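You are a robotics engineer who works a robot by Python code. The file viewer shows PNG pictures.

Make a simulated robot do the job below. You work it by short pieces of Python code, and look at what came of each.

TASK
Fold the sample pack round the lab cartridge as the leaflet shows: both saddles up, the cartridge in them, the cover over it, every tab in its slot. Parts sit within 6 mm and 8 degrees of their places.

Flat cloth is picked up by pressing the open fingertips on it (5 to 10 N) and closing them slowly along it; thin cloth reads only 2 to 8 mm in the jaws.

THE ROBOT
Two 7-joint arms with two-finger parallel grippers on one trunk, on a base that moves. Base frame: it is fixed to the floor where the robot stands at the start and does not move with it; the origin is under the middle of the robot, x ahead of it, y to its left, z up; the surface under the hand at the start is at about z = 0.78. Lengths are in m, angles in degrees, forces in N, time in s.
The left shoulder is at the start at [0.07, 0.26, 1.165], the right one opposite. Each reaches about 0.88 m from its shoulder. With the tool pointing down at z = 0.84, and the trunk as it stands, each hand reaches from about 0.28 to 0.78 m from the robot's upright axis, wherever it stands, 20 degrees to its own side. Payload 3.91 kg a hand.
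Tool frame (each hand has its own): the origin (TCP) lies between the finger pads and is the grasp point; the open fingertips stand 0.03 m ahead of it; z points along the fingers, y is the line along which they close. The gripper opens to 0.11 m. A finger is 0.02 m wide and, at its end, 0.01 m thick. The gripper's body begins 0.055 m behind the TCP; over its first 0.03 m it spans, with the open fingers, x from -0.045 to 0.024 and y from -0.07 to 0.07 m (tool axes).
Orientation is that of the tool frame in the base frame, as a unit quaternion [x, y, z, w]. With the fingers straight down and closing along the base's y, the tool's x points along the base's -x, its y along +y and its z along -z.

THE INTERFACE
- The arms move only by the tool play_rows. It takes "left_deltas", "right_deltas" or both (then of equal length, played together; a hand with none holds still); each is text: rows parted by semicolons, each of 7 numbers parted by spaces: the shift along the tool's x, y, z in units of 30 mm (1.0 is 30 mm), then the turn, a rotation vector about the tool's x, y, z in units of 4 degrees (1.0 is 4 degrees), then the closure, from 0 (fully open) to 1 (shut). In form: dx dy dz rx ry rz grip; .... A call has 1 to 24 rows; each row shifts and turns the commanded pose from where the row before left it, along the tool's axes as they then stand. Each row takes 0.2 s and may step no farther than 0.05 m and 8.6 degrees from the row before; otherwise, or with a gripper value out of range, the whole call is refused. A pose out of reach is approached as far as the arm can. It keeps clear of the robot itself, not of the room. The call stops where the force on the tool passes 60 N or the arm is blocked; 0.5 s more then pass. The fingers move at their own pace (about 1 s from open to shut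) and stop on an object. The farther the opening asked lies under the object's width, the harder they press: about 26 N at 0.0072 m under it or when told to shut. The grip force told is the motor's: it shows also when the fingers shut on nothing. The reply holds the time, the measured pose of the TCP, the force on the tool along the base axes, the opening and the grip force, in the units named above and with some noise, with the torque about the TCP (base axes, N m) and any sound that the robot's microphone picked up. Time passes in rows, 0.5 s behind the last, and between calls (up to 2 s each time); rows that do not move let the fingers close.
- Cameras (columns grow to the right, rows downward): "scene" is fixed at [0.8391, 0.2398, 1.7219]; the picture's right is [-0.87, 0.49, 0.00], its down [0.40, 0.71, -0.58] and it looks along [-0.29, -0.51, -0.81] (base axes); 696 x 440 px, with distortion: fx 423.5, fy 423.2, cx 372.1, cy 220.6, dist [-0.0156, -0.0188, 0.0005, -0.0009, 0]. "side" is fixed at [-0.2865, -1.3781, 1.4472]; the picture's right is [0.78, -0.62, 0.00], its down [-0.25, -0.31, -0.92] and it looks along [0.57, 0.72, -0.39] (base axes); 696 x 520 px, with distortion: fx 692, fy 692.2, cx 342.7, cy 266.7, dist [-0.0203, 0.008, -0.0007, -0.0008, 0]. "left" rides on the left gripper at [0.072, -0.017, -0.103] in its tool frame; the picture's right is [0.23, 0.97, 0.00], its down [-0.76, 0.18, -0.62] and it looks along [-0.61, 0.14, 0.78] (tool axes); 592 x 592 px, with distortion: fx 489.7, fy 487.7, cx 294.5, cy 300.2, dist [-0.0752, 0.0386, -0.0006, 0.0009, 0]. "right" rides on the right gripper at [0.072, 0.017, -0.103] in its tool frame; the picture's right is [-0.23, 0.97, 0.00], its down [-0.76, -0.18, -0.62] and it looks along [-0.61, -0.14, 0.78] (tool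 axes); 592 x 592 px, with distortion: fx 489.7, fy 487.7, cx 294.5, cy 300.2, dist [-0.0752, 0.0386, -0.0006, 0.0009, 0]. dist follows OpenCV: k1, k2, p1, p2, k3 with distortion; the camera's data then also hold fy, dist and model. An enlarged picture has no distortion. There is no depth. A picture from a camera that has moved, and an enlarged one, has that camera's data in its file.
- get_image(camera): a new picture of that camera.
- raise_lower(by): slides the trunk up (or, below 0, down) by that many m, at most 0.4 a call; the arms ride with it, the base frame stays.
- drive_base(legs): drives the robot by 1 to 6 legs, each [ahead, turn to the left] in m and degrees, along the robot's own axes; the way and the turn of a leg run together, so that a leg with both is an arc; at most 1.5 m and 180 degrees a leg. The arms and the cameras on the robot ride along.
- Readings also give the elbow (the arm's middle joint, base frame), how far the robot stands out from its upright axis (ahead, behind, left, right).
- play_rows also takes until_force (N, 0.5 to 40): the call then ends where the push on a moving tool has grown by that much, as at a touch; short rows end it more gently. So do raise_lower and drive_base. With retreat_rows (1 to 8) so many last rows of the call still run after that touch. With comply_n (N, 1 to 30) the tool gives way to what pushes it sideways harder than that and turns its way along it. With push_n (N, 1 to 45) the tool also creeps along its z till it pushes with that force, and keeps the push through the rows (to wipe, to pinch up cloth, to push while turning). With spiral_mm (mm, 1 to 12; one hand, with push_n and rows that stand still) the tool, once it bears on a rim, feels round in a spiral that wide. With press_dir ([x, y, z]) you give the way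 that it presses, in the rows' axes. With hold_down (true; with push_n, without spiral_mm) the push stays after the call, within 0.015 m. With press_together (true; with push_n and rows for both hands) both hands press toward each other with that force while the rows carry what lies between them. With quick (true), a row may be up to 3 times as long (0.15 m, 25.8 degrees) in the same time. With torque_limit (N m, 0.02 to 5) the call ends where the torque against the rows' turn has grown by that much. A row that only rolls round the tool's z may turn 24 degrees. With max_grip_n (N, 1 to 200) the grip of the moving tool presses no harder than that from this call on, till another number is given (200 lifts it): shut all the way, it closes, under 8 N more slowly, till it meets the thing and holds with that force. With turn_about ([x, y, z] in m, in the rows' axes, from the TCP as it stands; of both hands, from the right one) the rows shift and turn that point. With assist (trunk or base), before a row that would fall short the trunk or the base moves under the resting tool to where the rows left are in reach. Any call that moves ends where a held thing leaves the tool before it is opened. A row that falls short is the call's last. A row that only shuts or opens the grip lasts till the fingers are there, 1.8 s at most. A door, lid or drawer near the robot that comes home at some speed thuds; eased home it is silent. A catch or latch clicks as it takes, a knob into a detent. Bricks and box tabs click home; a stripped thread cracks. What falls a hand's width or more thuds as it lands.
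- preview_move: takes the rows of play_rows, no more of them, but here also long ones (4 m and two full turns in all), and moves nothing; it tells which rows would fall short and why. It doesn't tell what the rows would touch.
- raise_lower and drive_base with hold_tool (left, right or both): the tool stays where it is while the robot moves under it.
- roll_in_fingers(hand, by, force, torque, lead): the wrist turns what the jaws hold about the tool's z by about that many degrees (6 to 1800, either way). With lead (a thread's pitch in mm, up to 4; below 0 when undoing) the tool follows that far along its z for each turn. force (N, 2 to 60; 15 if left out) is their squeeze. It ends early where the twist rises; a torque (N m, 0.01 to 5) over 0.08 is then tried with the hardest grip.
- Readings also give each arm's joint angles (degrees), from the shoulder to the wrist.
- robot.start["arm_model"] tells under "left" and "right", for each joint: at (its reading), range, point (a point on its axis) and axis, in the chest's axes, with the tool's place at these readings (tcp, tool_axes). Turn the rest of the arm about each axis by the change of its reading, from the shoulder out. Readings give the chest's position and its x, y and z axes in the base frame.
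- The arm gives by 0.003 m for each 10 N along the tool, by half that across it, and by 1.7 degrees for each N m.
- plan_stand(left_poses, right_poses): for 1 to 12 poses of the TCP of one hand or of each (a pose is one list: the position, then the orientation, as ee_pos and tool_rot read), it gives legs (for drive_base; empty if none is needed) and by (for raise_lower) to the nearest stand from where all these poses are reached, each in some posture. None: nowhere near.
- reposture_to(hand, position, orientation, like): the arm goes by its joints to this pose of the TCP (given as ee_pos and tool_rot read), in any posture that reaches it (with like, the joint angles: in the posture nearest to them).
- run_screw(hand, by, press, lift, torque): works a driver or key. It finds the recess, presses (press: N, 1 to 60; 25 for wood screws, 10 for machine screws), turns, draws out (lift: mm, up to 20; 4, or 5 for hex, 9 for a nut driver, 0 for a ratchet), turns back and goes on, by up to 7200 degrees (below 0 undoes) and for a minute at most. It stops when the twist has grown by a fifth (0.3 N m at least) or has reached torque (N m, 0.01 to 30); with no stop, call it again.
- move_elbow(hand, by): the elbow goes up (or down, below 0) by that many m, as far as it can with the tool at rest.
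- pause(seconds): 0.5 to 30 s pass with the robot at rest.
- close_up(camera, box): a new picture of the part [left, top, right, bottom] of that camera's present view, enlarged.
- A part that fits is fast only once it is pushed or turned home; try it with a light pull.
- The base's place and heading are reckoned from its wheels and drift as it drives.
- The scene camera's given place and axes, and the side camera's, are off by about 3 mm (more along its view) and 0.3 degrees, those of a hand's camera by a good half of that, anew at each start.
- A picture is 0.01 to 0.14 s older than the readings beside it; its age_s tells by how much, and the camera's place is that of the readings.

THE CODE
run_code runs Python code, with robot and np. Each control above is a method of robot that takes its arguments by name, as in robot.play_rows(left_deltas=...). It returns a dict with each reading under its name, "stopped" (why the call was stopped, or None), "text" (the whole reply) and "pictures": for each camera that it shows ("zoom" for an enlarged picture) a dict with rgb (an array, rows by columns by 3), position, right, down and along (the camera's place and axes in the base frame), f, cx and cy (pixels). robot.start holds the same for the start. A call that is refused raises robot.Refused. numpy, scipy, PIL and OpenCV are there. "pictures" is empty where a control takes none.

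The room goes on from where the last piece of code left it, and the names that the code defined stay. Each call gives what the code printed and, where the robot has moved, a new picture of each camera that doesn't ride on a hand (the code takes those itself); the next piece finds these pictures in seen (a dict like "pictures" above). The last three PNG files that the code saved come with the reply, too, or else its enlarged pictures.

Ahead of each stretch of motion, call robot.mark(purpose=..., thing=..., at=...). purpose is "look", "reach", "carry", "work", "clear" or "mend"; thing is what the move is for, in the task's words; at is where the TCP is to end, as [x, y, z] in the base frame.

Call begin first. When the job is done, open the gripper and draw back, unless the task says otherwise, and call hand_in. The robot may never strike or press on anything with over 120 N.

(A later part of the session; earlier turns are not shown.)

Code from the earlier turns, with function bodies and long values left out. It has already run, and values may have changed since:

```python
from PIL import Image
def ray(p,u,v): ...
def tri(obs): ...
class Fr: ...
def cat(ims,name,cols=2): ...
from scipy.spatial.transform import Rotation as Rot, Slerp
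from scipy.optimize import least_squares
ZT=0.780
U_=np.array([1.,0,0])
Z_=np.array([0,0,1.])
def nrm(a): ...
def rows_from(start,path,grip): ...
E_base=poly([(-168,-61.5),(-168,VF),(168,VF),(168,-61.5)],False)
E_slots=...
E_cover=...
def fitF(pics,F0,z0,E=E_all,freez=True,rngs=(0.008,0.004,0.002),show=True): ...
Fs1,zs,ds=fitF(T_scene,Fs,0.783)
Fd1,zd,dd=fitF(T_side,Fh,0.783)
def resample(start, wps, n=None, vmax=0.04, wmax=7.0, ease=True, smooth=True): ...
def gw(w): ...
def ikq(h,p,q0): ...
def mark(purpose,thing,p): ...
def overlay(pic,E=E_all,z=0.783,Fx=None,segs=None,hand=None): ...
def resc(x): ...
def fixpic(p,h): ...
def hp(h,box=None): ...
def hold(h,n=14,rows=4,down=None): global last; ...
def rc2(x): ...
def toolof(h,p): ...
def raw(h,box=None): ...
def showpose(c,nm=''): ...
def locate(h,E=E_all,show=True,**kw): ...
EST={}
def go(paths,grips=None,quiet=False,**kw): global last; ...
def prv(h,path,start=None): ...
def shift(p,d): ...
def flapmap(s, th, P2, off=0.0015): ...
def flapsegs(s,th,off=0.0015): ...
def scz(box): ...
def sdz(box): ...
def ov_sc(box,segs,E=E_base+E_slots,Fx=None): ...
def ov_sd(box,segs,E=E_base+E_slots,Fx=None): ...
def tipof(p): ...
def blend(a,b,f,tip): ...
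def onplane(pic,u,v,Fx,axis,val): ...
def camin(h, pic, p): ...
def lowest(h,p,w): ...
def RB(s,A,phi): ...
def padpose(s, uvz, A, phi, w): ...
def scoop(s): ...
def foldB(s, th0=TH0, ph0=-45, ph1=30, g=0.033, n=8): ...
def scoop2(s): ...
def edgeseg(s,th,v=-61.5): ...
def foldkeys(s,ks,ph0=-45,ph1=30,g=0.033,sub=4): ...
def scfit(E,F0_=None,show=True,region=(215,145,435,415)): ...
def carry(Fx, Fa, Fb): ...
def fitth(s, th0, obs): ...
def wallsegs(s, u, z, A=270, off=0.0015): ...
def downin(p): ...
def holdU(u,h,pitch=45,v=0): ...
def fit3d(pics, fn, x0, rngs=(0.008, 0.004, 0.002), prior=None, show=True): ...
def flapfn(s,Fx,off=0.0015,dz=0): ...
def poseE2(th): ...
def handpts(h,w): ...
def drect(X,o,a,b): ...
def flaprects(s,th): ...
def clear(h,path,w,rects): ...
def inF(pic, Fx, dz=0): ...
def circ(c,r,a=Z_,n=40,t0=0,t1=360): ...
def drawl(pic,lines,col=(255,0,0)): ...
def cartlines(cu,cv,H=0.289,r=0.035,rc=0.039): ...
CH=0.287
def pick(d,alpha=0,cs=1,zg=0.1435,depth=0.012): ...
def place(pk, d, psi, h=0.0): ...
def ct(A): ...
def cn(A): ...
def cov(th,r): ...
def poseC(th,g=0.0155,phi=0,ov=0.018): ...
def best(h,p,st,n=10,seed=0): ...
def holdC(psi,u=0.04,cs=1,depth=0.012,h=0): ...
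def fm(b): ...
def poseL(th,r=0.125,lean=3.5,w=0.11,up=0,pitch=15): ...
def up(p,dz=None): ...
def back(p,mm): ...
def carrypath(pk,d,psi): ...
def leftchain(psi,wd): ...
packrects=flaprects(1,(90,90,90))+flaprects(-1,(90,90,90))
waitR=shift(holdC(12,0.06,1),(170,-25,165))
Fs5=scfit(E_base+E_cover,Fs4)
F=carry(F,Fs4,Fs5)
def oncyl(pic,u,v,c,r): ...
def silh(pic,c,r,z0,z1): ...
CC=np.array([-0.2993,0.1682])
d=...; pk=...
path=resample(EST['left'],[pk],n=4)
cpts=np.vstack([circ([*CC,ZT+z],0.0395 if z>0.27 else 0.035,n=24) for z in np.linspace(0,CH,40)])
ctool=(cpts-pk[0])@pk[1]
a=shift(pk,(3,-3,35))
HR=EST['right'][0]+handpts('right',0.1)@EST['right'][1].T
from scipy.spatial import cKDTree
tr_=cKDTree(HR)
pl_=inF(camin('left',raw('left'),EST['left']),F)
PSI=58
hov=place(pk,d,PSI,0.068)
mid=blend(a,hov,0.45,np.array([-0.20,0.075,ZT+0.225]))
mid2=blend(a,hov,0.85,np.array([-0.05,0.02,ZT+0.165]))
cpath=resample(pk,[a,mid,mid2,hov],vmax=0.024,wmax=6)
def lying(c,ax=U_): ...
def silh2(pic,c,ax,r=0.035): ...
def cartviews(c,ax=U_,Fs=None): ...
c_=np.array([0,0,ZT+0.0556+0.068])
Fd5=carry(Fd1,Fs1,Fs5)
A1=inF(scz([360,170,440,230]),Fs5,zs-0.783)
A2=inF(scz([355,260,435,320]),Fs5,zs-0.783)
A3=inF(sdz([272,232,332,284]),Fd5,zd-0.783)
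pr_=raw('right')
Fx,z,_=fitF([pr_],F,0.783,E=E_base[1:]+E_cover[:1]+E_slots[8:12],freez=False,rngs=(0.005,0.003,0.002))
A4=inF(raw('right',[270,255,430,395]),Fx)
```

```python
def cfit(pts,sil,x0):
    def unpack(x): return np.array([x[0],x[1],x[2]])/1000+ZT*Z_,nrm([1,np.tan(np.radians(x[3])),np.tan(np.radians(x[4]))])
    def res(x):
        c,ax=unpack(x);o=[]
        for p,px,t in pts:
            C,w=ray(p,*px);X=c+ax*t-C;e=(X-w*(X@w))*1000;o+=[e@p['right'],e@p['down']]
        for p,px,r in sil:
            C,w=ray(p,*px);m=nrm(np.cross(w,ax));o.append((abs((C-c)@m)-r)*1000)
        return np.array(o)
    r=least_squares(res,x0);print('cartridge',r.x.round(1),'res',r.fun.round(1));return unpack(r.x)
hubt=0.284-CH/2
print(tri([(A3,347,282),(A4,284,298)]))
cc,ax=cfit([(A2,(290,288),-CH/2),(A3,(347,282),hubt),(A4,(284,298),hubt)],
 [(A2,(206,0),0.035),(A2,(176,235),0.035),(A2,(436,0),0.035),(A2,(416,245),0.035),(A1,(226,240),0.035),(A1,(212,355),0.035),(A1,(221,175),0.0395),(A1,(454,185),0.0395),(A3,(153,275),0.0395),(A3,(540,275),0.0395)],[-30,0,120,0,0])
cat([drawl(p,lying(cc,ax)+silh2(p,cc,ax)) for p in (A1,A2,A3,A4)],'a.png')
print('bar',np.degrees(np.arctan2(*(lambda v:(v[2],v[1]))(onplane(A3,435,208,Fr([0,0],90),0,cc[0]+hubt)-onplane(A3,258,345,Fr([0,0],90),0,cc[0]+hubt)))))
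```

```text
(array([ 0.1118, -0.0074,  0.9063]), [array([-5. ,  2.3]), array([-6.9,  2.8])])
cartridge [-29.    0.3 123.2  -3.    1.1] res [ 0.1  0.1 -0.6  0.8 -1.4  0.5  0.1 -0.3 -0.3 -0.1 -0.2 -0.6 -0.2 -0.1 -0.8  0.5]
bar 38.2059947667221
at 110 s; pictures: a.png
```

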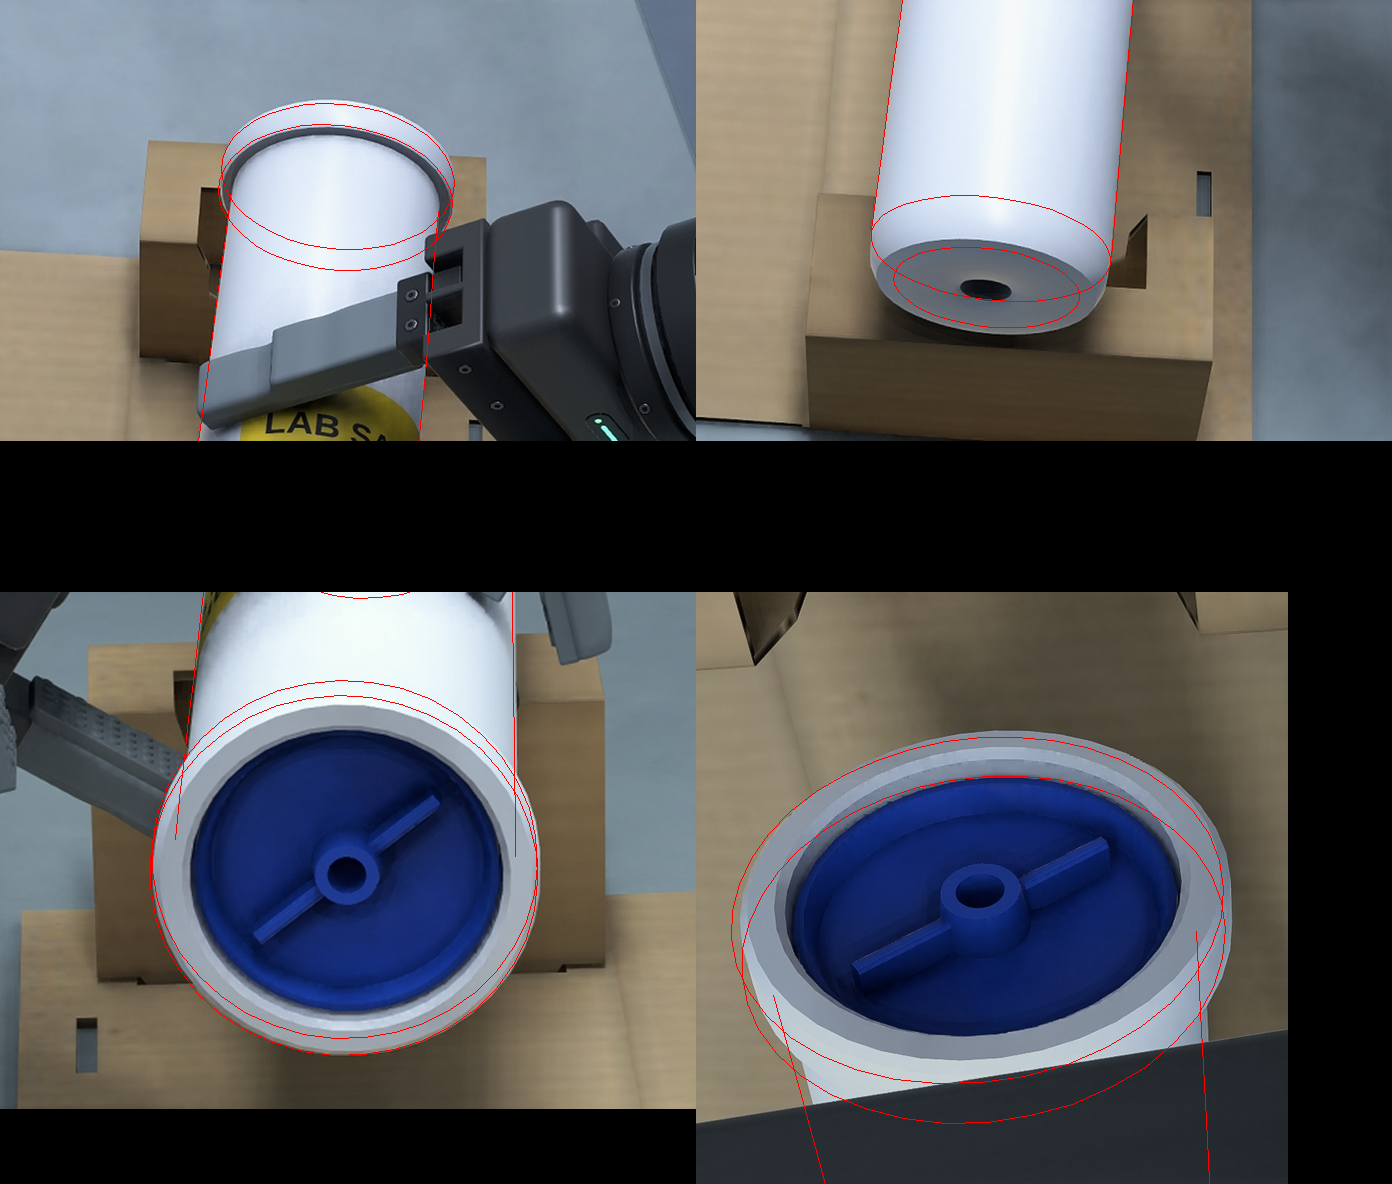

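```python
def correct(p,c,ax,h):
    rv=np.cross(ax,U_);M=Rot.from_rotvec(nrm(rv)*np.arcsin(np.linalg.norm(rv))).as_matrix()
    return np.array([0,0,ZT+0.0556+h])+M@(p[0]-c),M@p[1]
h1=correct(EST['left'],cc,ax,0.060);seat=correct(EST['left'],cc,ax,0)
showpose(seat);print(lowest('left',seat,0.078))
mark('carry','lab cartridge',seat)
path=resample(EST['left'],[shift(h1,(0,0,5)),h1],n=5)
if prv('left',path+[seat]):
    go({'left':path})
    A1=inF(scz([360,170,440,230]),Fs5,zs-0.783);A2=inF(scz([355,260,435,320]),Fs5,zs-0.783);A3=inF(sdz([272,240,332,292]),Fd5,zd-0.783)
    A4=inF(raw('right',[260,215,420,355]),Fx)
    c_=np.array([0,0,ZT+0.1156])
    cat([drawl(p,lying(c_)+silh2(p,c_,U_)) for p in (A1,A2,A3,A4)],'a.png')
```

```text
tip [28.4 11.3 49.2] z [-0.054  0.847 -0.529] x [-0.998 -0.052  0.019]
[36, 57, 84, 92, 106, 86, 82, 95, 7, 16]
left every row is in reach
t 112.0 stopped None
  left tip [ 29.2  12.6 110.1] z [-0.056  0.845 -0.532] x [-0.998 -0.053  0.02 ] f [-0.2 -0.6 -3. ] tq [-0.04 -0.09  0.02] w 0.0695 gf 25.9 q [ 111.  -17. -135.  116.  -79.  -44.  142.]
  right tip [229.2 -20.6 207.8] z [-0.003  0.209 -0.978] x [ 1.     0.003 -0.002] f [ 0.8  0.2 -0.2] tq [ 0.    0.01 -0.01] w 0.1002 gf 0.0 q [ 118.   21. -105.  109.  -78.   11.   89.]
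   ["left joints allow a turn about the tool's z of: [80.0, -30.0]"]
   err left [0.9 1.3 1. ] [-0.15  0.09  0.07]
at 112 s; pictures: scene, side, a.png
```

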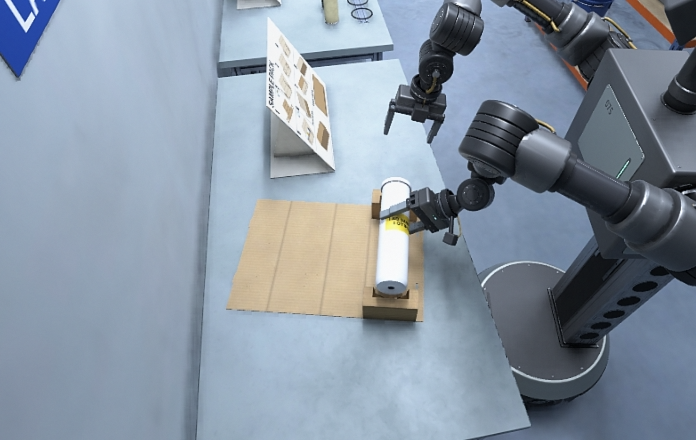

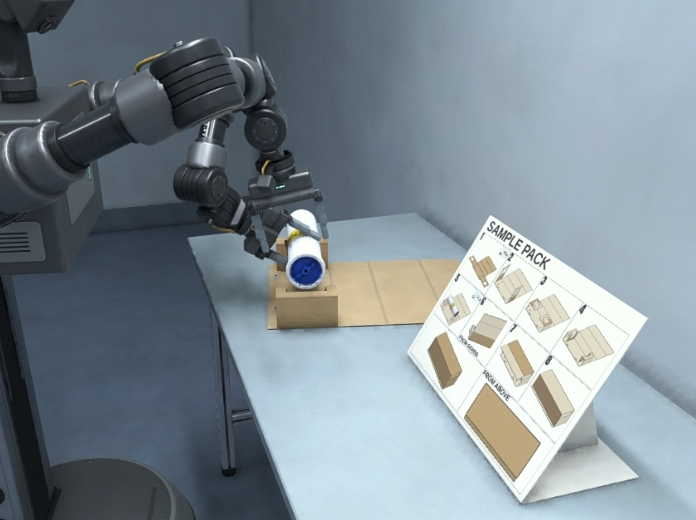

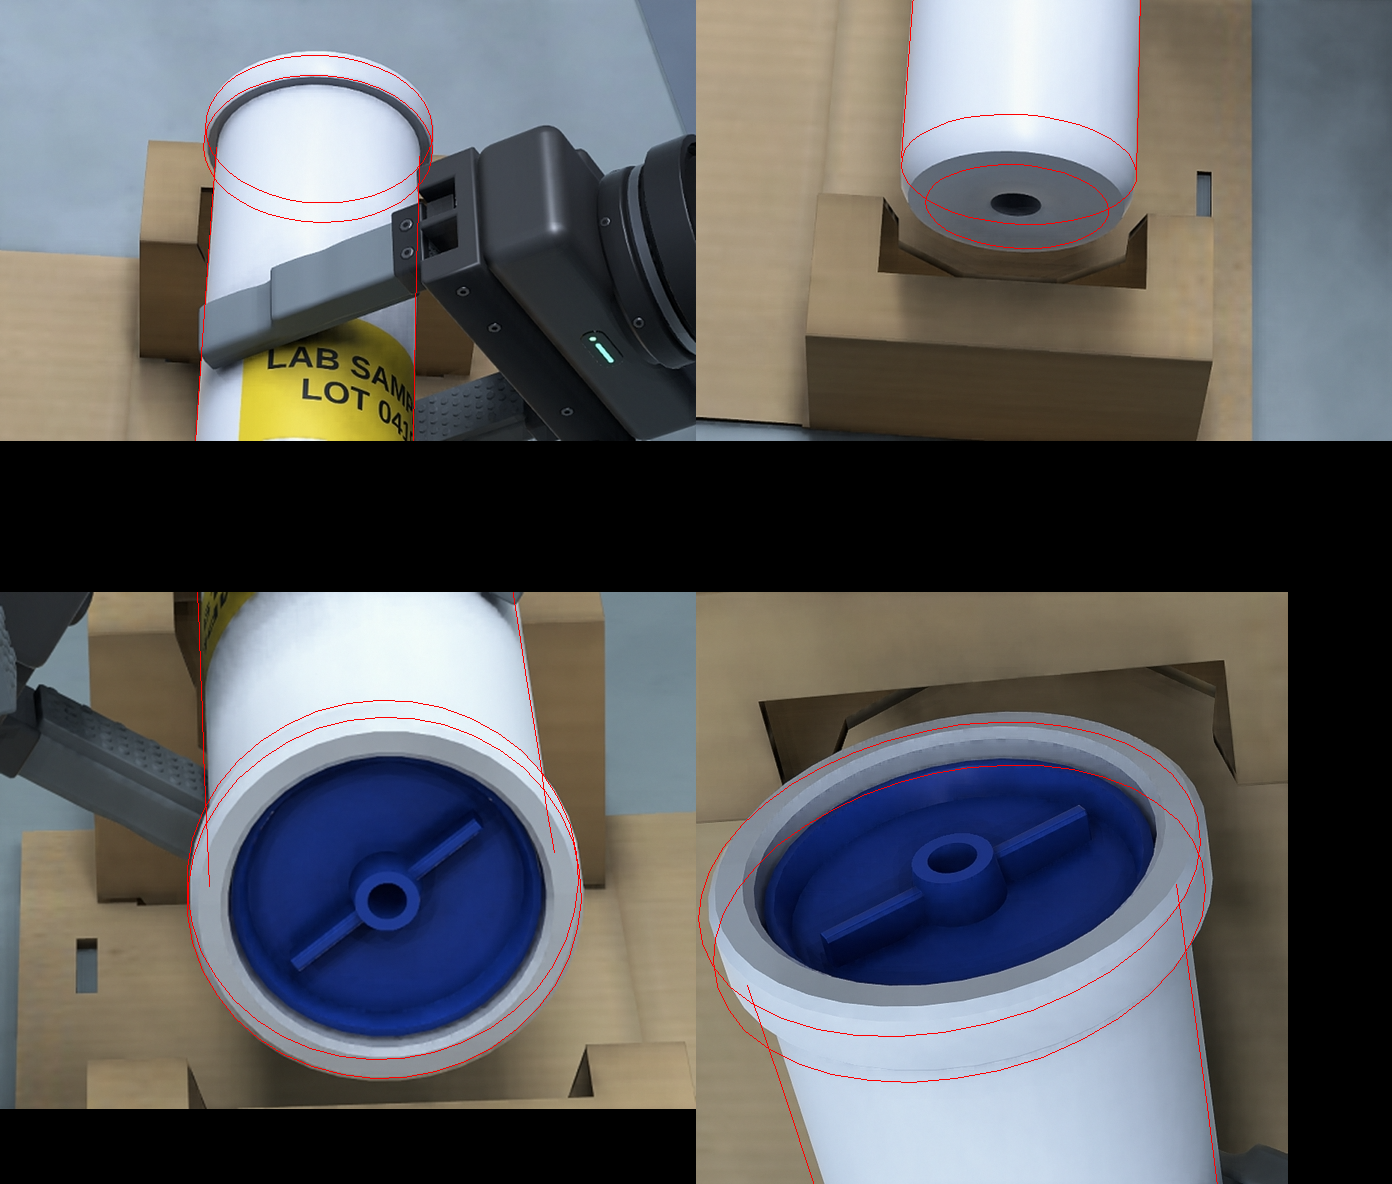

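```python
e=EST['left']
go({'left':[shift(e,(-0.4,0,-z)) for z in (4,10,17,24,31,38,44,49,53,56,58.5,60.5,62,63.5,65)]},until_force=5)
A1=inF(scz([360,180,440,240]),Fs5,zs-0.783);A2=inF(scz([355,265,435,325]),Fs5,zs-0.783);A3=inF(sdz([272,258,342,318]),Fd5,zd-0.783)
A4=inF(raw('right',[260,160,420,320]),Fx)
c_=np.array([0,0,ZT+0.0556])
cat([drawl(p,lying(c_)+silh2(p,c_,U_)) for p in (A1,A2,A3,A4)],'a.png')
```

```text
t 115.7 stopped stopped in row 14 (left hand): the force on the tool changed by as much as was asked; the commanded pose now lies on the row's line, as far along as the tool got
  left tip [27.3 12.9 49.5] z [-0.052  0.846 -0.531] x [-0.999 -0.05   0.019] f [ 0.6  0.2 -3.7] tq [-0.06 -0.1   0.02] w 0.0695 gf 25.5 q [ 102.  -19. -140.  110.  -78.  -49.  143.]
  right tip [229.2 -20.7 207.7] z [-0.003  0.209 -0.978] x [ 1.     0.003 -0.002] f [-0.1  1.6  0. ] tq [ 0.04 -0.   -0.04] w 0.1002 gf 0.3 q [ 118.   21. -105.  108.  -78.   12.   88.]
   ["left joints allow a turn about the tool's z of: [310.0, -30.0]", "stopped in row 14 (left hand): the force on the tool changed by as much as was asked; the commanded pose now lies on the row's line, as far along as the tool got"]
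   err left [-0.7  1.6  5.4] [-0.08  0.01 -0.1 ]
at 116 s; pictures: scene, side, a.png
```

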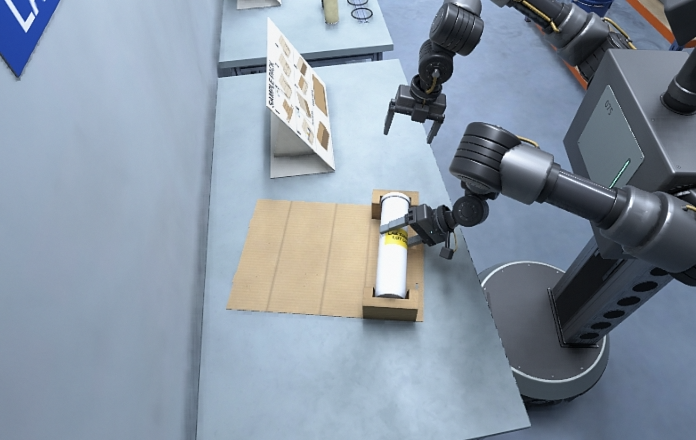

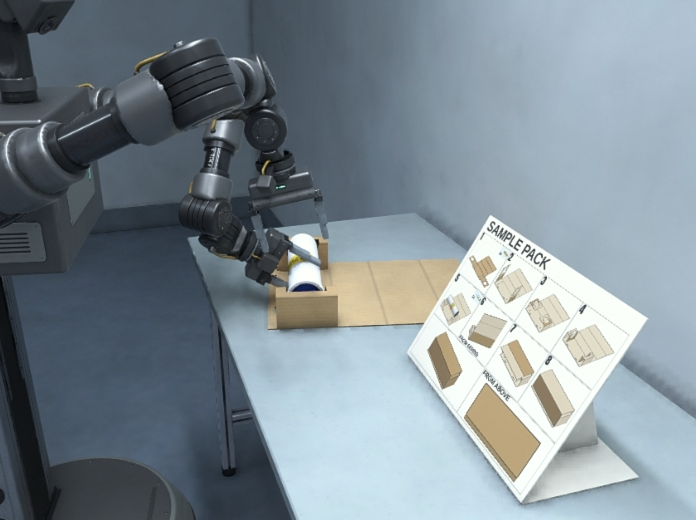

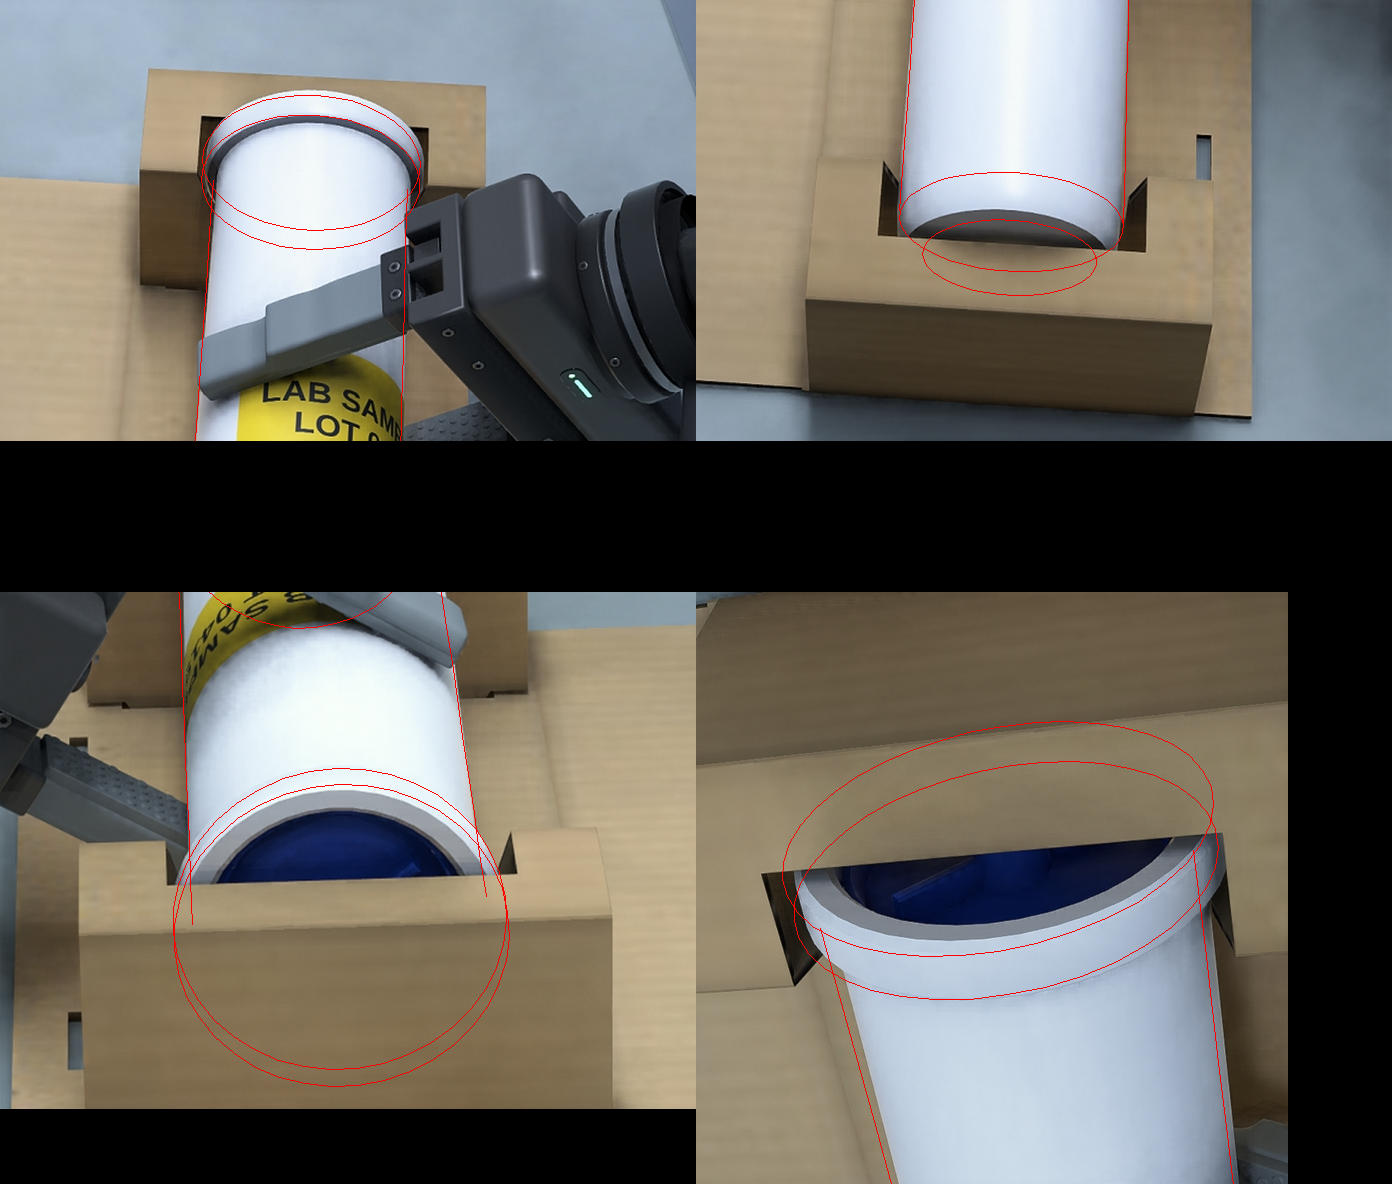

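```python
EST['left']=shift(e,(-0.4,0,-60))
def about(p,deg,c=np.array([0,0,ZT+0.0556]),axis=U_):
    M=Rot.from_rotvec(np.radians(deg)*axis).as_matrix();return c+M@(p[0]-c),M@p[1]
e=EST['left']
PIT=20
wd=[back(about(e,-6),12),back(about(e,-16),36),shift(back(about(e,-26),62),(-15,0,0))]
L0=poseL(0,pitch=PIT)
toL=[blend(wd[-1],L0,0.5,np.array([-0.07,0.07,ZT+0.15])),shift(L0,(-12,0,55)),shift(L0,(-12,0,12))]
def liftpath(ths,r=0.125,p0=PIT): return [poseL(a,r=r,pitch=np.interp(a,[0,20,45,80],[p0,10,-5,-25])) for a in ths]
lying_pts=np.vstack([circ([u,0,ZT+0.0556],0.035 if u<0.13 else 0.0395,U_,n=48) for u in np.linspace(-0.1435,0.1435,72)]);ltree=cKDTree(lying_pts)
def cclear(h,path,w): H=handpts(h,w);return [round(ltree.query(P+H@R.T)[0].min()*1000) for P,R in path]
pL=resample(e,wd+toL,vmax=0.025,wmax=7);print(len(pL))
print(cclear('left',pL,0.078),clear('left',pL,0.11,packrects),np.min([lowest('left',p,0.078) for p in pL[:6]],0))
lp=liftpath(range(0,81,10));print(cclear('left',lp,0.11),clear('left',lp,0.11,packrects))
prv('left',wd+toL+lp)
for p0 in (-3,4):
    for u in (0.06,0.075):
        p=[holdC(p0,u,1,h=0.07),holdC(p0,u,1),holdC(p0+26,u,1),holdC(p0+52,u,1)]
        print(p0,u,clear('right',p,0.08,packrects));prv('right',p+[back(holdC(p0+40,u,1),20),back(holdC(p0+28,u,1),55),shift(back(holdC(p0+25,u,1),70),(150,-20,30))])
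```

```text
21
[3, 3, 7, 17, 20, 15, 12, 14, 19, 29, 41, 48, 55, 67, 82, 87, 82, 78, 66, 52, 46] [46, 56, 74, 86, 96, 101, 107, 98, 93, 93, 95, 93, 88, 84, 87, 94, 89, 76, 57, 41, 34] [ 44  65  91 101 116  95  84  98  11  21]
[37, 37, 38, 42, 45, 48, 52, 57, 64] [24, 32, 42, 52, 61, 66, 68, 64, 57]
left every row is in reach
-3 0.06 [64, 49, 49, 42]
right right hand would fall short: row 3, 4, 5, 6, 7 (row 3: the arm would meet the other arm; short by 0.002 m and 7.0 degrees; another posture of the arm reaches the last pose; with assist the robot looks for a place from which the rows are in reach)
-3 0.075 [53, 34, 34, 28]
right right hand would fall short: row 3, 4, 5, 6, 7 (row 3: the arm would meet the other arm; short by 0.001 m and 3.0 degrees; another posture of the arm reaches the last pose; with assist the robot looks for a place from which the rows are in reach)
4 0.06 [64, 49, 48, 41]
right right hand would fall short: row 3, 4, 5, 6, 7 (row 3: the arm would meet the other arm; short by 0.004 m and 13.0 degrees; another posture of the arm reaches the last pose; with assist the robot looks for a place from which the rows are in reach)
4 0.075 [52, 34, 34, 27]
right right hand would fall short: row 3, 4, 5, 6, 7 (row 3: the arm would meet the other arm; short by 0.003 m and 10.0 degrees; another posture of the arm reaches the last pose; with assist the robot looks for a place from which the rows are in reach)
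at 116 s; pictures: scene, side
```

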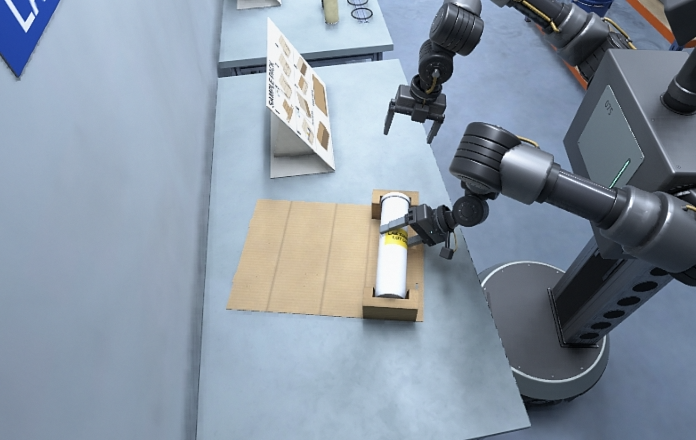

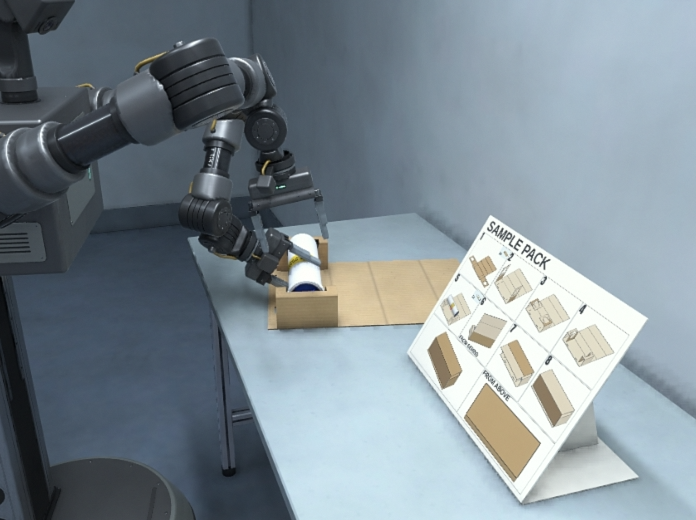

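```python
EST['right']=shift(waitR,(0,2,1))
hovR=holdC(2,0.065,1,h=0.055)
pR=[EST['right']]*11+resample(EST['right'],[shift(hovR,(30,0,45)),hovR],n=len(pL)-11)
r=robot.preview_move(left_deltas=rows_from(EST['left'],pL,0),right_deltas=rows_from(EST['right'],pR,0));print(r['text'])
print(clear('right',pR[11:],0.1,packrects),cclear('right',pR[11:],0.1))
if 'short' not in r['text']:
    mark('clear','lab cartridge',wd[-1])
    go({'left':[e]},{'left':gw(0.079)},quiet=True)
    mark('reach','cover',L0)
    go({'left':pL,'right':pR},{'left':[gw(0.079)]*3+[gw(0.088),gw(0.1),0],'right':gw(0.094)})
    cat([raw('left'),raw('right')],'a.png')
    for p0 in (-3,2,6):
        u=0.065
        p=[holdC(p0,u,1),holdC(p0+26,u,1),holdC(p0+52,u,1)]
        print(p0);prv('right',p+[back(holdC(p0+40,u,1),20),back(holdC(p0+28,u,1),55),shift(back(holdC(p0+25,u,1),70),(150,-20,30))])
```

```text
every row is in reach
[130, 117, 105, 95, 86, 76, 64, 56, 52, 52] [135, 119, 102, 88, 78, 68, 59, 45, 34, 30]
t 121.3 stopped None
  left tip [-126.6  197.2   18.8] z [ 0.059  0.34  -0.939] x [ 0.007 -0.94  -0.34 ] f [0.8 0.3 0. ] tq [-0.01  0.    0.02] w 0.1099 gf 0.1 q [  91.   10. -119.   44.  -52.   11.  131.]
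  right tip [64.4 -0.5 97.2] z [ 0.002  0.038 -0.999] x [1.    0.002 0.002] f [-0.1 -0.1 -0.1] tq [ 0.   -0.02  0.  ] w 0.0943 gf 0.1 q [ 107.   -7. -116.   74.  -67.   21.   85.]
   ["left joints allow a turn about the tool's z of: [320.0, -310.0]", "right joints allow a turn about the tool's z of: [90.0, -280.0]"]
   err left [-1.4  0.2 -0.3] [-0.11 -0.05  0.42]
   err right [-0.7 -1.  -1.4] [ 0.15 -0.12  0.09]
-3
right every row is in reach
2
right every row is in reach
6
right every row is in reach
at 121 s; pictures: scene, side, a.png
```

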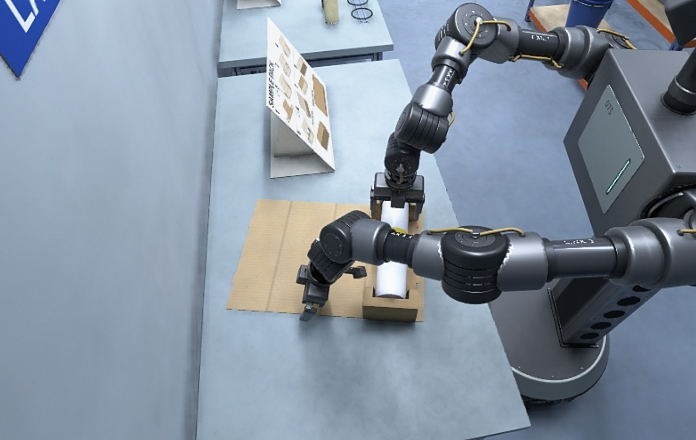

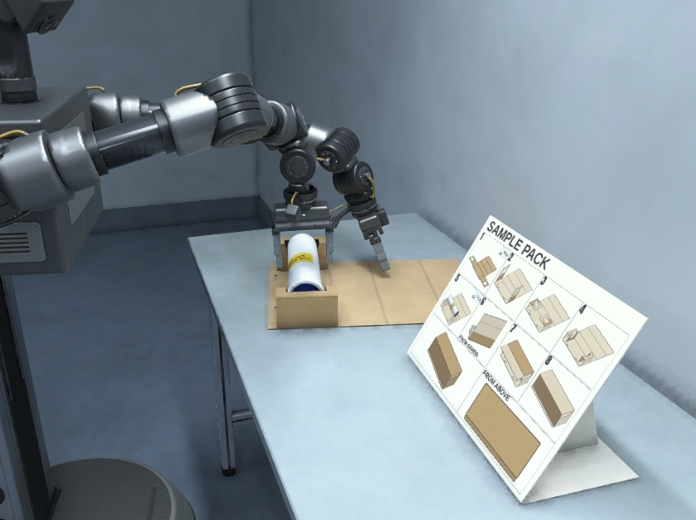

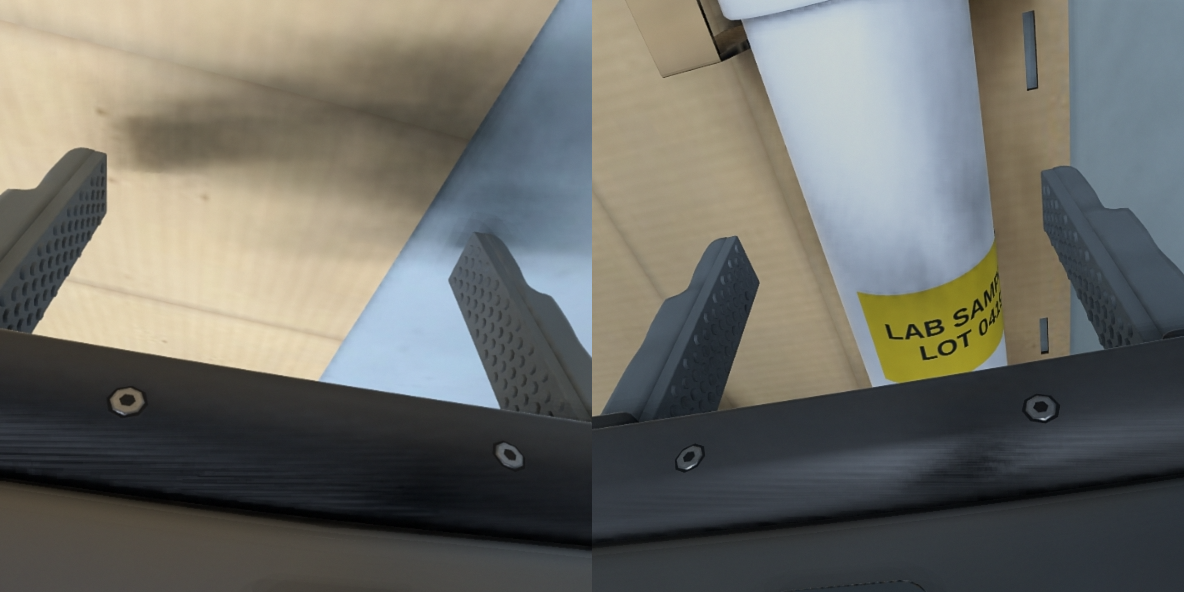

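```python
Fs6=scfit(E_base+E_cover,Fs5)
pr_=camin('right',raw('right'),EST['right'])
Fx,z,_=fitF([pr_],F,0.783,E=E_base[1:2]+E_slots[8:12]+E_slots[20:24],freez=False,rngs=(0.005,0.003,0.002))
print('right: pack seen at',(F.l(Fx.w([0.065,0,0]))-[0.065,0,0])*1000)
A4=inF(pr_,Fx)
def oncyl2(pic,u,v,r=0.0352):
    C,w=ray(pic,u,v);c=np.array([0,ZT+0.0556]);C2=C[1:]-c;w2=w[1:];a=w2@w2;b=2*w2@C2;k=C2@C2-r*r
    t=(-b-np.sqrt(b*b-4*a*k))/(2*a);X=C+t*w;return np.degrees(np.arctan2(-X[1],X[2]-c[1])),X[0]*1000
print(oncyl2(A4,266,293),oncyl2(A4,289,380))
pl_=camin('left',raw('left'),EST['left'])
Fy,z,_=fitF([pl_],F,0.783,E=E_cover[-1:],freez=False,rngs=(0.005,0.003,0.002))
print('left: edge seen at',(F.l(Fy.w([-0.168,0.19,0]))-[-0.168,0.19,0])*1000)
crs=[(np.array([-0.168,v,0.783]),np.array([0.168,v,0.783])) for v in (0.0638,0.1638,0.2918)]
cat([overlay(pl_,E=E_cover,segs=crs),drawl(A4,silh2(A4,c_,U_))],'a.png')
```

```text
fit [  0.5195  -0.2211 -33.4427   0.7816] n 303 mad 0.06 shift in F0 [-0.1 -0. ] dang -0.02
fit [  0.524   -0.2232 -33.3372   0.783 ] n 67 mad 0.08 shift in F0 [-0.5  0.7] dang -0.11
right: pack seen at [-0.5307  0.5534  0.    ]
(np.float64(-34.984078268966805), np.float64(32.59527938382219)) (np.float64(-42.97712370879291), np.float64(-21.202656581629398))
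fit [  0.3802  -0.1292 -33.3581   0.783 ] n 17 mad 0.02 shift in F0 [  -0.5 -171.1] dang -0.13
left: edge seen at [  -0.007 -170.713    0.   ]
at 121 s; pictures: a.png
```

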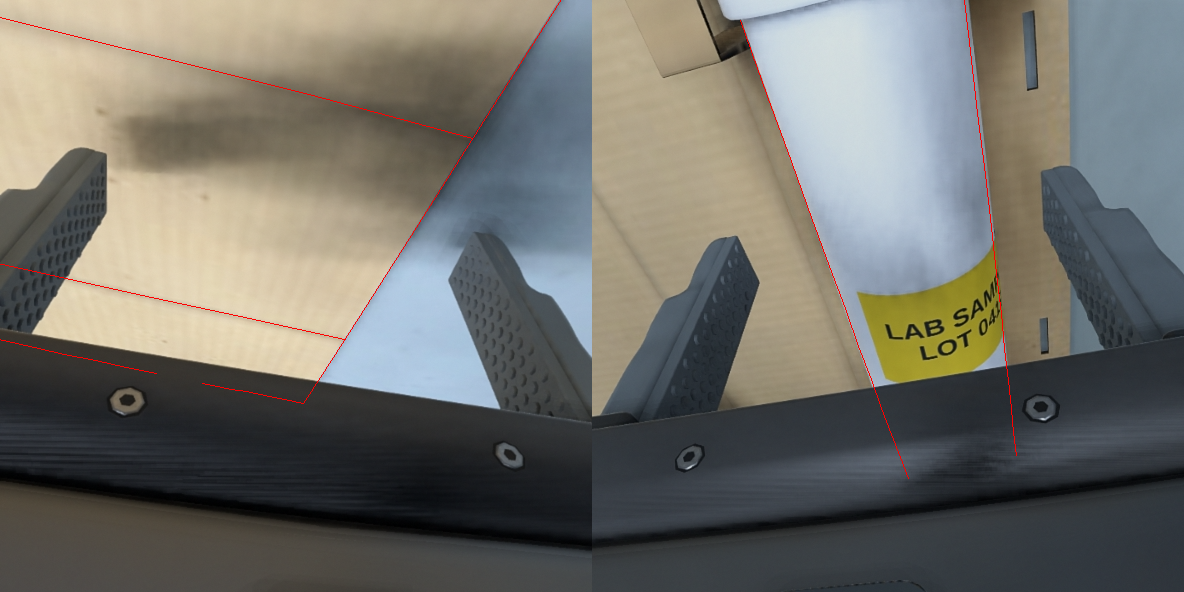

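```python
EST['right']=shift(EST['right'],(0.5,-0.3,0))
P0=0;uR=0.065
gR=holdC(P0,uR,1,depth=0.013)
mark('reach','lab cartridge',gR)
go({'right':resample(EST['right'],[gR],n=5)+[gR]*2},{'right':[gw(0.094)]*3+[gw(0.086),gw(0.082),1,1]},max_grip_n=25)
roll=[holdC(P0+a,uR,1,depth=0.013,h=0.0006) for a in (2,6,12.5,19,26,33,40,46,50,52)]
mark('work','lab cartridge (label to the front)',roll[-1])
if prv('right',roll):
    go({'right':roll})
    mark('work','sample pack (hold down)',roll[-1])
    hold('right',18)
Fs6=scfit(E_base+E_cover,Fs6);Fd6=carry(Fd1,Fs1,Fs6)
A3=inF(sdz([272,258,342,318]),Fd6,zd-0.783)
cat([raw('right'),drawl(A3,lying(c_)),scz([345,170,465,330])],'a.png')
```

```text
t 124.2 stopped None
  left tip [-125.   197.1   18.2] z [ 0.062  0.34  -0.938] x [ 0.006 -0.94  -0.341] f [ 0.4  0.4 -0.5] tq [-0.01  0.03  0.02] w 0.1099 gf 0.0 q [  91.    9. -119.   44.  -52.   12.  131.]
  right tip [64.2  1.6 40.9] z [ 0.001  0.002 -1.   ] x [1.    0.002 0.001] f [ 1.1 -0.1 -0.1] tq [0.04 0.01 0.04] w 0.0695 gf 26.1 q [ 100.   -8. -118.   70.  -65.   20.   82.]
   ["right joints allow a turn about the tool's z of: [100.0, -270.0]"]
   err right [-0.9  1.6 -1.7] [ 0.1  -0.05  0.1 ]
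right every row is in reach
t 126.7 stopped None
  left tip [-124.9  196.8   18. ] z [ 0.062  0.34  -0.938] x [ 0.006 -0.94  -0.341] f [0.5 0.1 0.7] tq [-0.01 -0.02 -0.02] w 0.1099 gf 0.0 q [  92.    9. -122.   45.  -49.   13.  134.]
  right tip [62.6  9.4 47.4] z [ 0.002  0.788 -0.616] x [1.    0.    0.003] f [ 0.2  1.  -0.3] tq [-0.02 -0.24 -0.02] w 0.0695 gf 25.5 q [ 101.  -20. -130.  100.  -76.  -40.  130.]
   ["right joints allow a turn about the tool's z of: [40.0, -300.0]"]
   err right [-2.4 -0.9 -0.8] [-0.02 -0.19  0.02]
t 127.7 stopped None
  left tip [-126.5  195.2   19.2] z [ 0.063  0.343 -0.937] x [ 0.005 -0.939 -0.343] f [-0.8 -0.4 -0.8] tq [ 0.04 -0.01 -0.01] w 0.1099 gf 0.0 q [  92.    9. -122.   45.  -49.   13.  134.]
  right tip [63.6 10.8 46.5] z [ 0.001  0.797 -0.604] x [ 1.    -0.     0.001] f [-0.9  0.5 19.8] tq [ 0.04 -0.03  0.03] w 0.0695 gf 25.7 q [ 101.  -20. -130.  100.  -77.  -41.  131.]
   ["right joints allow a turn about the tool's z of: [40.0, -300.0]"]
fit [  0.5184  -0.2202 -33.4721   0.7816] n 289 mad 0.06 shift in F0 [-0.1 -1.4] dang -0.03
at 128 s; pictures: scene, side, a.png
```

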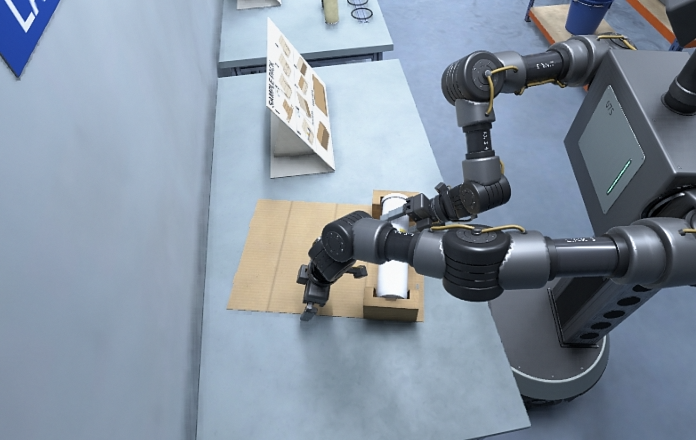

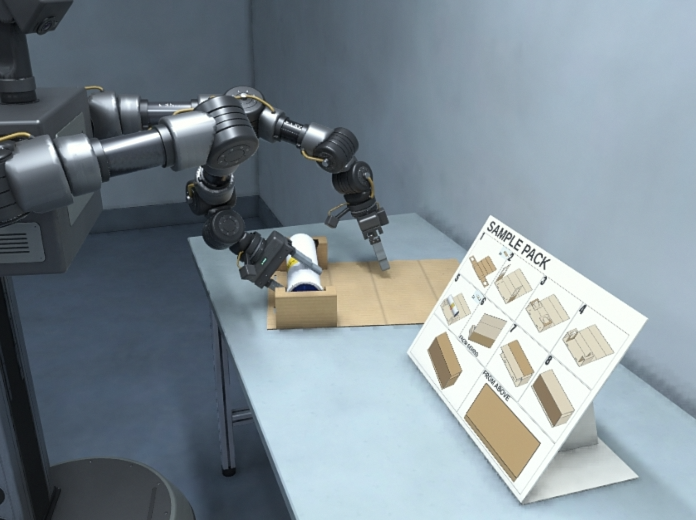

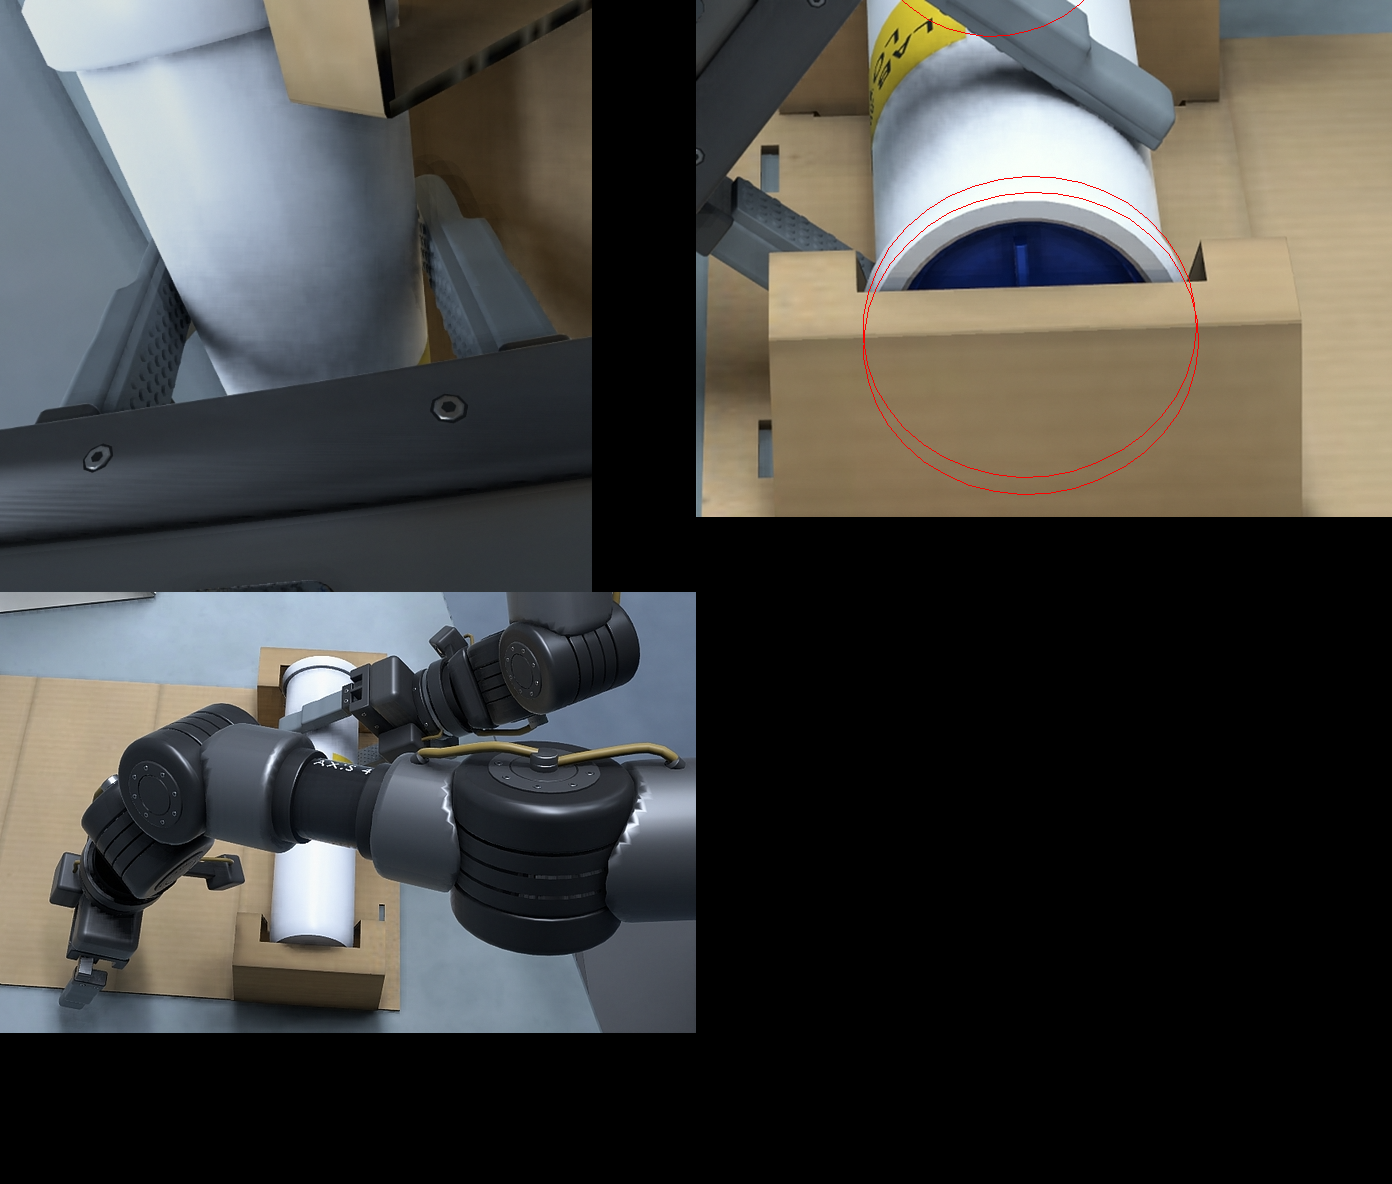

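```python
I_=Fr([0,0],90)
a_=onplane(A3,324,237,I_,0,0.137);b_=onplane(A3,324,282,I_,0,0.137);print('bar top',(a_-c_)*1000,np.degrees(np.arctan2(a_[2]-c_[2],a_[1])))
F=carry(F,Fs5,Fs6)
pl_=camin('left',raw('left'),EST['left'])
Fy,z,_=fitF([pl_],F,0.783,E=E_cover[-1:],freez=False,rngs=(0.005,0.003,0.002),show=False)
du=(F.l(Fy.w([-0.168,0.19+(0-F.l(Fy.o)[1]),0]))[0]+0.168)*1000;print('edge off',du)
EST['left']=shift(EST['left'],(-du,1.4,0))
PIT=16;L0=poseL(0,pitch=PIT)
lp=liftpath(range(0,81,10),p0=PIT)
path=[shift(L0,x) for x in [(-9,0,9),(-5,0,6),(-4,0,3.5),(-4,0,1.5),(-4,0,0),(-4,0,-1.5),(-4,0,-3),(-4,0,-4.5)]]
if prv('left',path+lp):
    mark('reach','cover',L0)
    go({'left':path},until_force=2.5)
    Image.fromarray(raw('left',[390,170,550,330])['rgb']).save('a.png')
```

```text
bar top [137.      -1.9639  26.544 ] 94.23149502902379
Traceback (most recent call last):
  File "code82", line 6, in <module>
    Fy,z,_=fitF([pl_],F,0.783,E=E_cover[-1:],freez=False,rngs=(0.005,0.003,0.002),show=False)
           ~~~~^^^^^^^^^^^^^^^^^^^^^^^^^^^^^^^^^^^^^^^^^^^^^^^^^^^^^^^^^^^^^^^^^^^^^^^^^^^^^^
  File "code15", line 70, in fitF
    r=least_squares(res,x,loss='cauchy',f_scale=rng*100,x_scale=[1e-3,1e-3,0.3,1e-3]);x=r.x
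  File "code15", line 67, in res
    X=Cs+Ds*((z-Cs[:,2])/Ds[:,2])[:,None]
                ~~^^^^^
IndexError: too many indices for array: array is 1-dimensional, but 2 were indexed
at 128 s; pictures: none, as the robot has not moved
```

```python
overlay(pl_,E=E_cover,segs=crs).save('a.png')
```

```text
at 128 s; pictures: a.png
```

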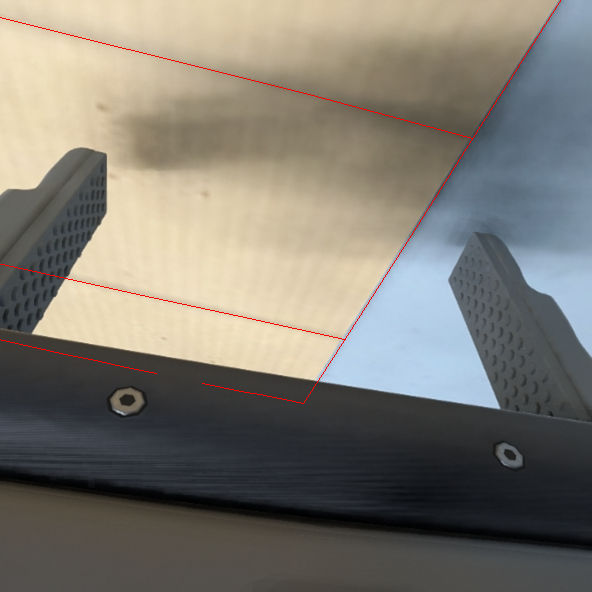

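```python
EST['left']=shift(EST['left'],(0,0.5,0))
PIT=16;L0=poseL(0,pitch=PIT)
lp=liftpath(range(0,81,10),p0=PIT)
path=[shift(L0,x) for x in [(-9,0,9),(-5,0,6),(-4,0,3.5),(-4,0,1.5),(-4,0,0),(-4,0,-1.5),(-4,0,-3),(-4,0,-4.5)]]
if prv('left',path+lp):
    mark('reach','cover',L0)
    go({'left':path},until_force=2.5)
    showpose(L0)
    Image.fromarray(raw('left',[390,170,550,330])['rgb']).save('a.png')
```

```text
left every row is in reach
t 129.8 stopped stopped in row 8 (left hand): the force on the tool changed by as much as was asked; the commanded pose now lies on the row's line, as far along as the tool got
  left tip [-117.7  196.9    6.5] z [ 0.061  0.274 -0.96 ] x [ 0.005 -0.962 -0.274] f [ 0.4 -0.3 -0.6] tq [-0.02  0.03  0.01] w 0.1099 gf 0.0 q [  89.    2. -127.   31.  -51.   24.  130.]
  right tip [64.  12.2 46.5] z [ 0.001  0.799 -0.602] x [1.    0.001 0.003] f [-0.7  0.4 18.6] tq [ 0.14 -0.05  0.03] w 0.0695 gf 25.7 q [ 100.  -20. -130.  100.  -77.  -41.  131.]
   ["left joints allow a turn about the tool's z of: [320.0, -60.0]", "stopped in row 8 (left hand): the force on the tool changed by as much as was asked; the commanded pose now lies on the row's line, as far along as the tool got"]
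   err left [-0.6 -0.5  4.4] [-0.07 -0.08  0.28]
 tip [-113.1  197.5    6.6] z [ 0.061  0.275 -0.959] x [-0.    -0.961 -0.276]
at 130 s; pictures: scene, side, a.png
```

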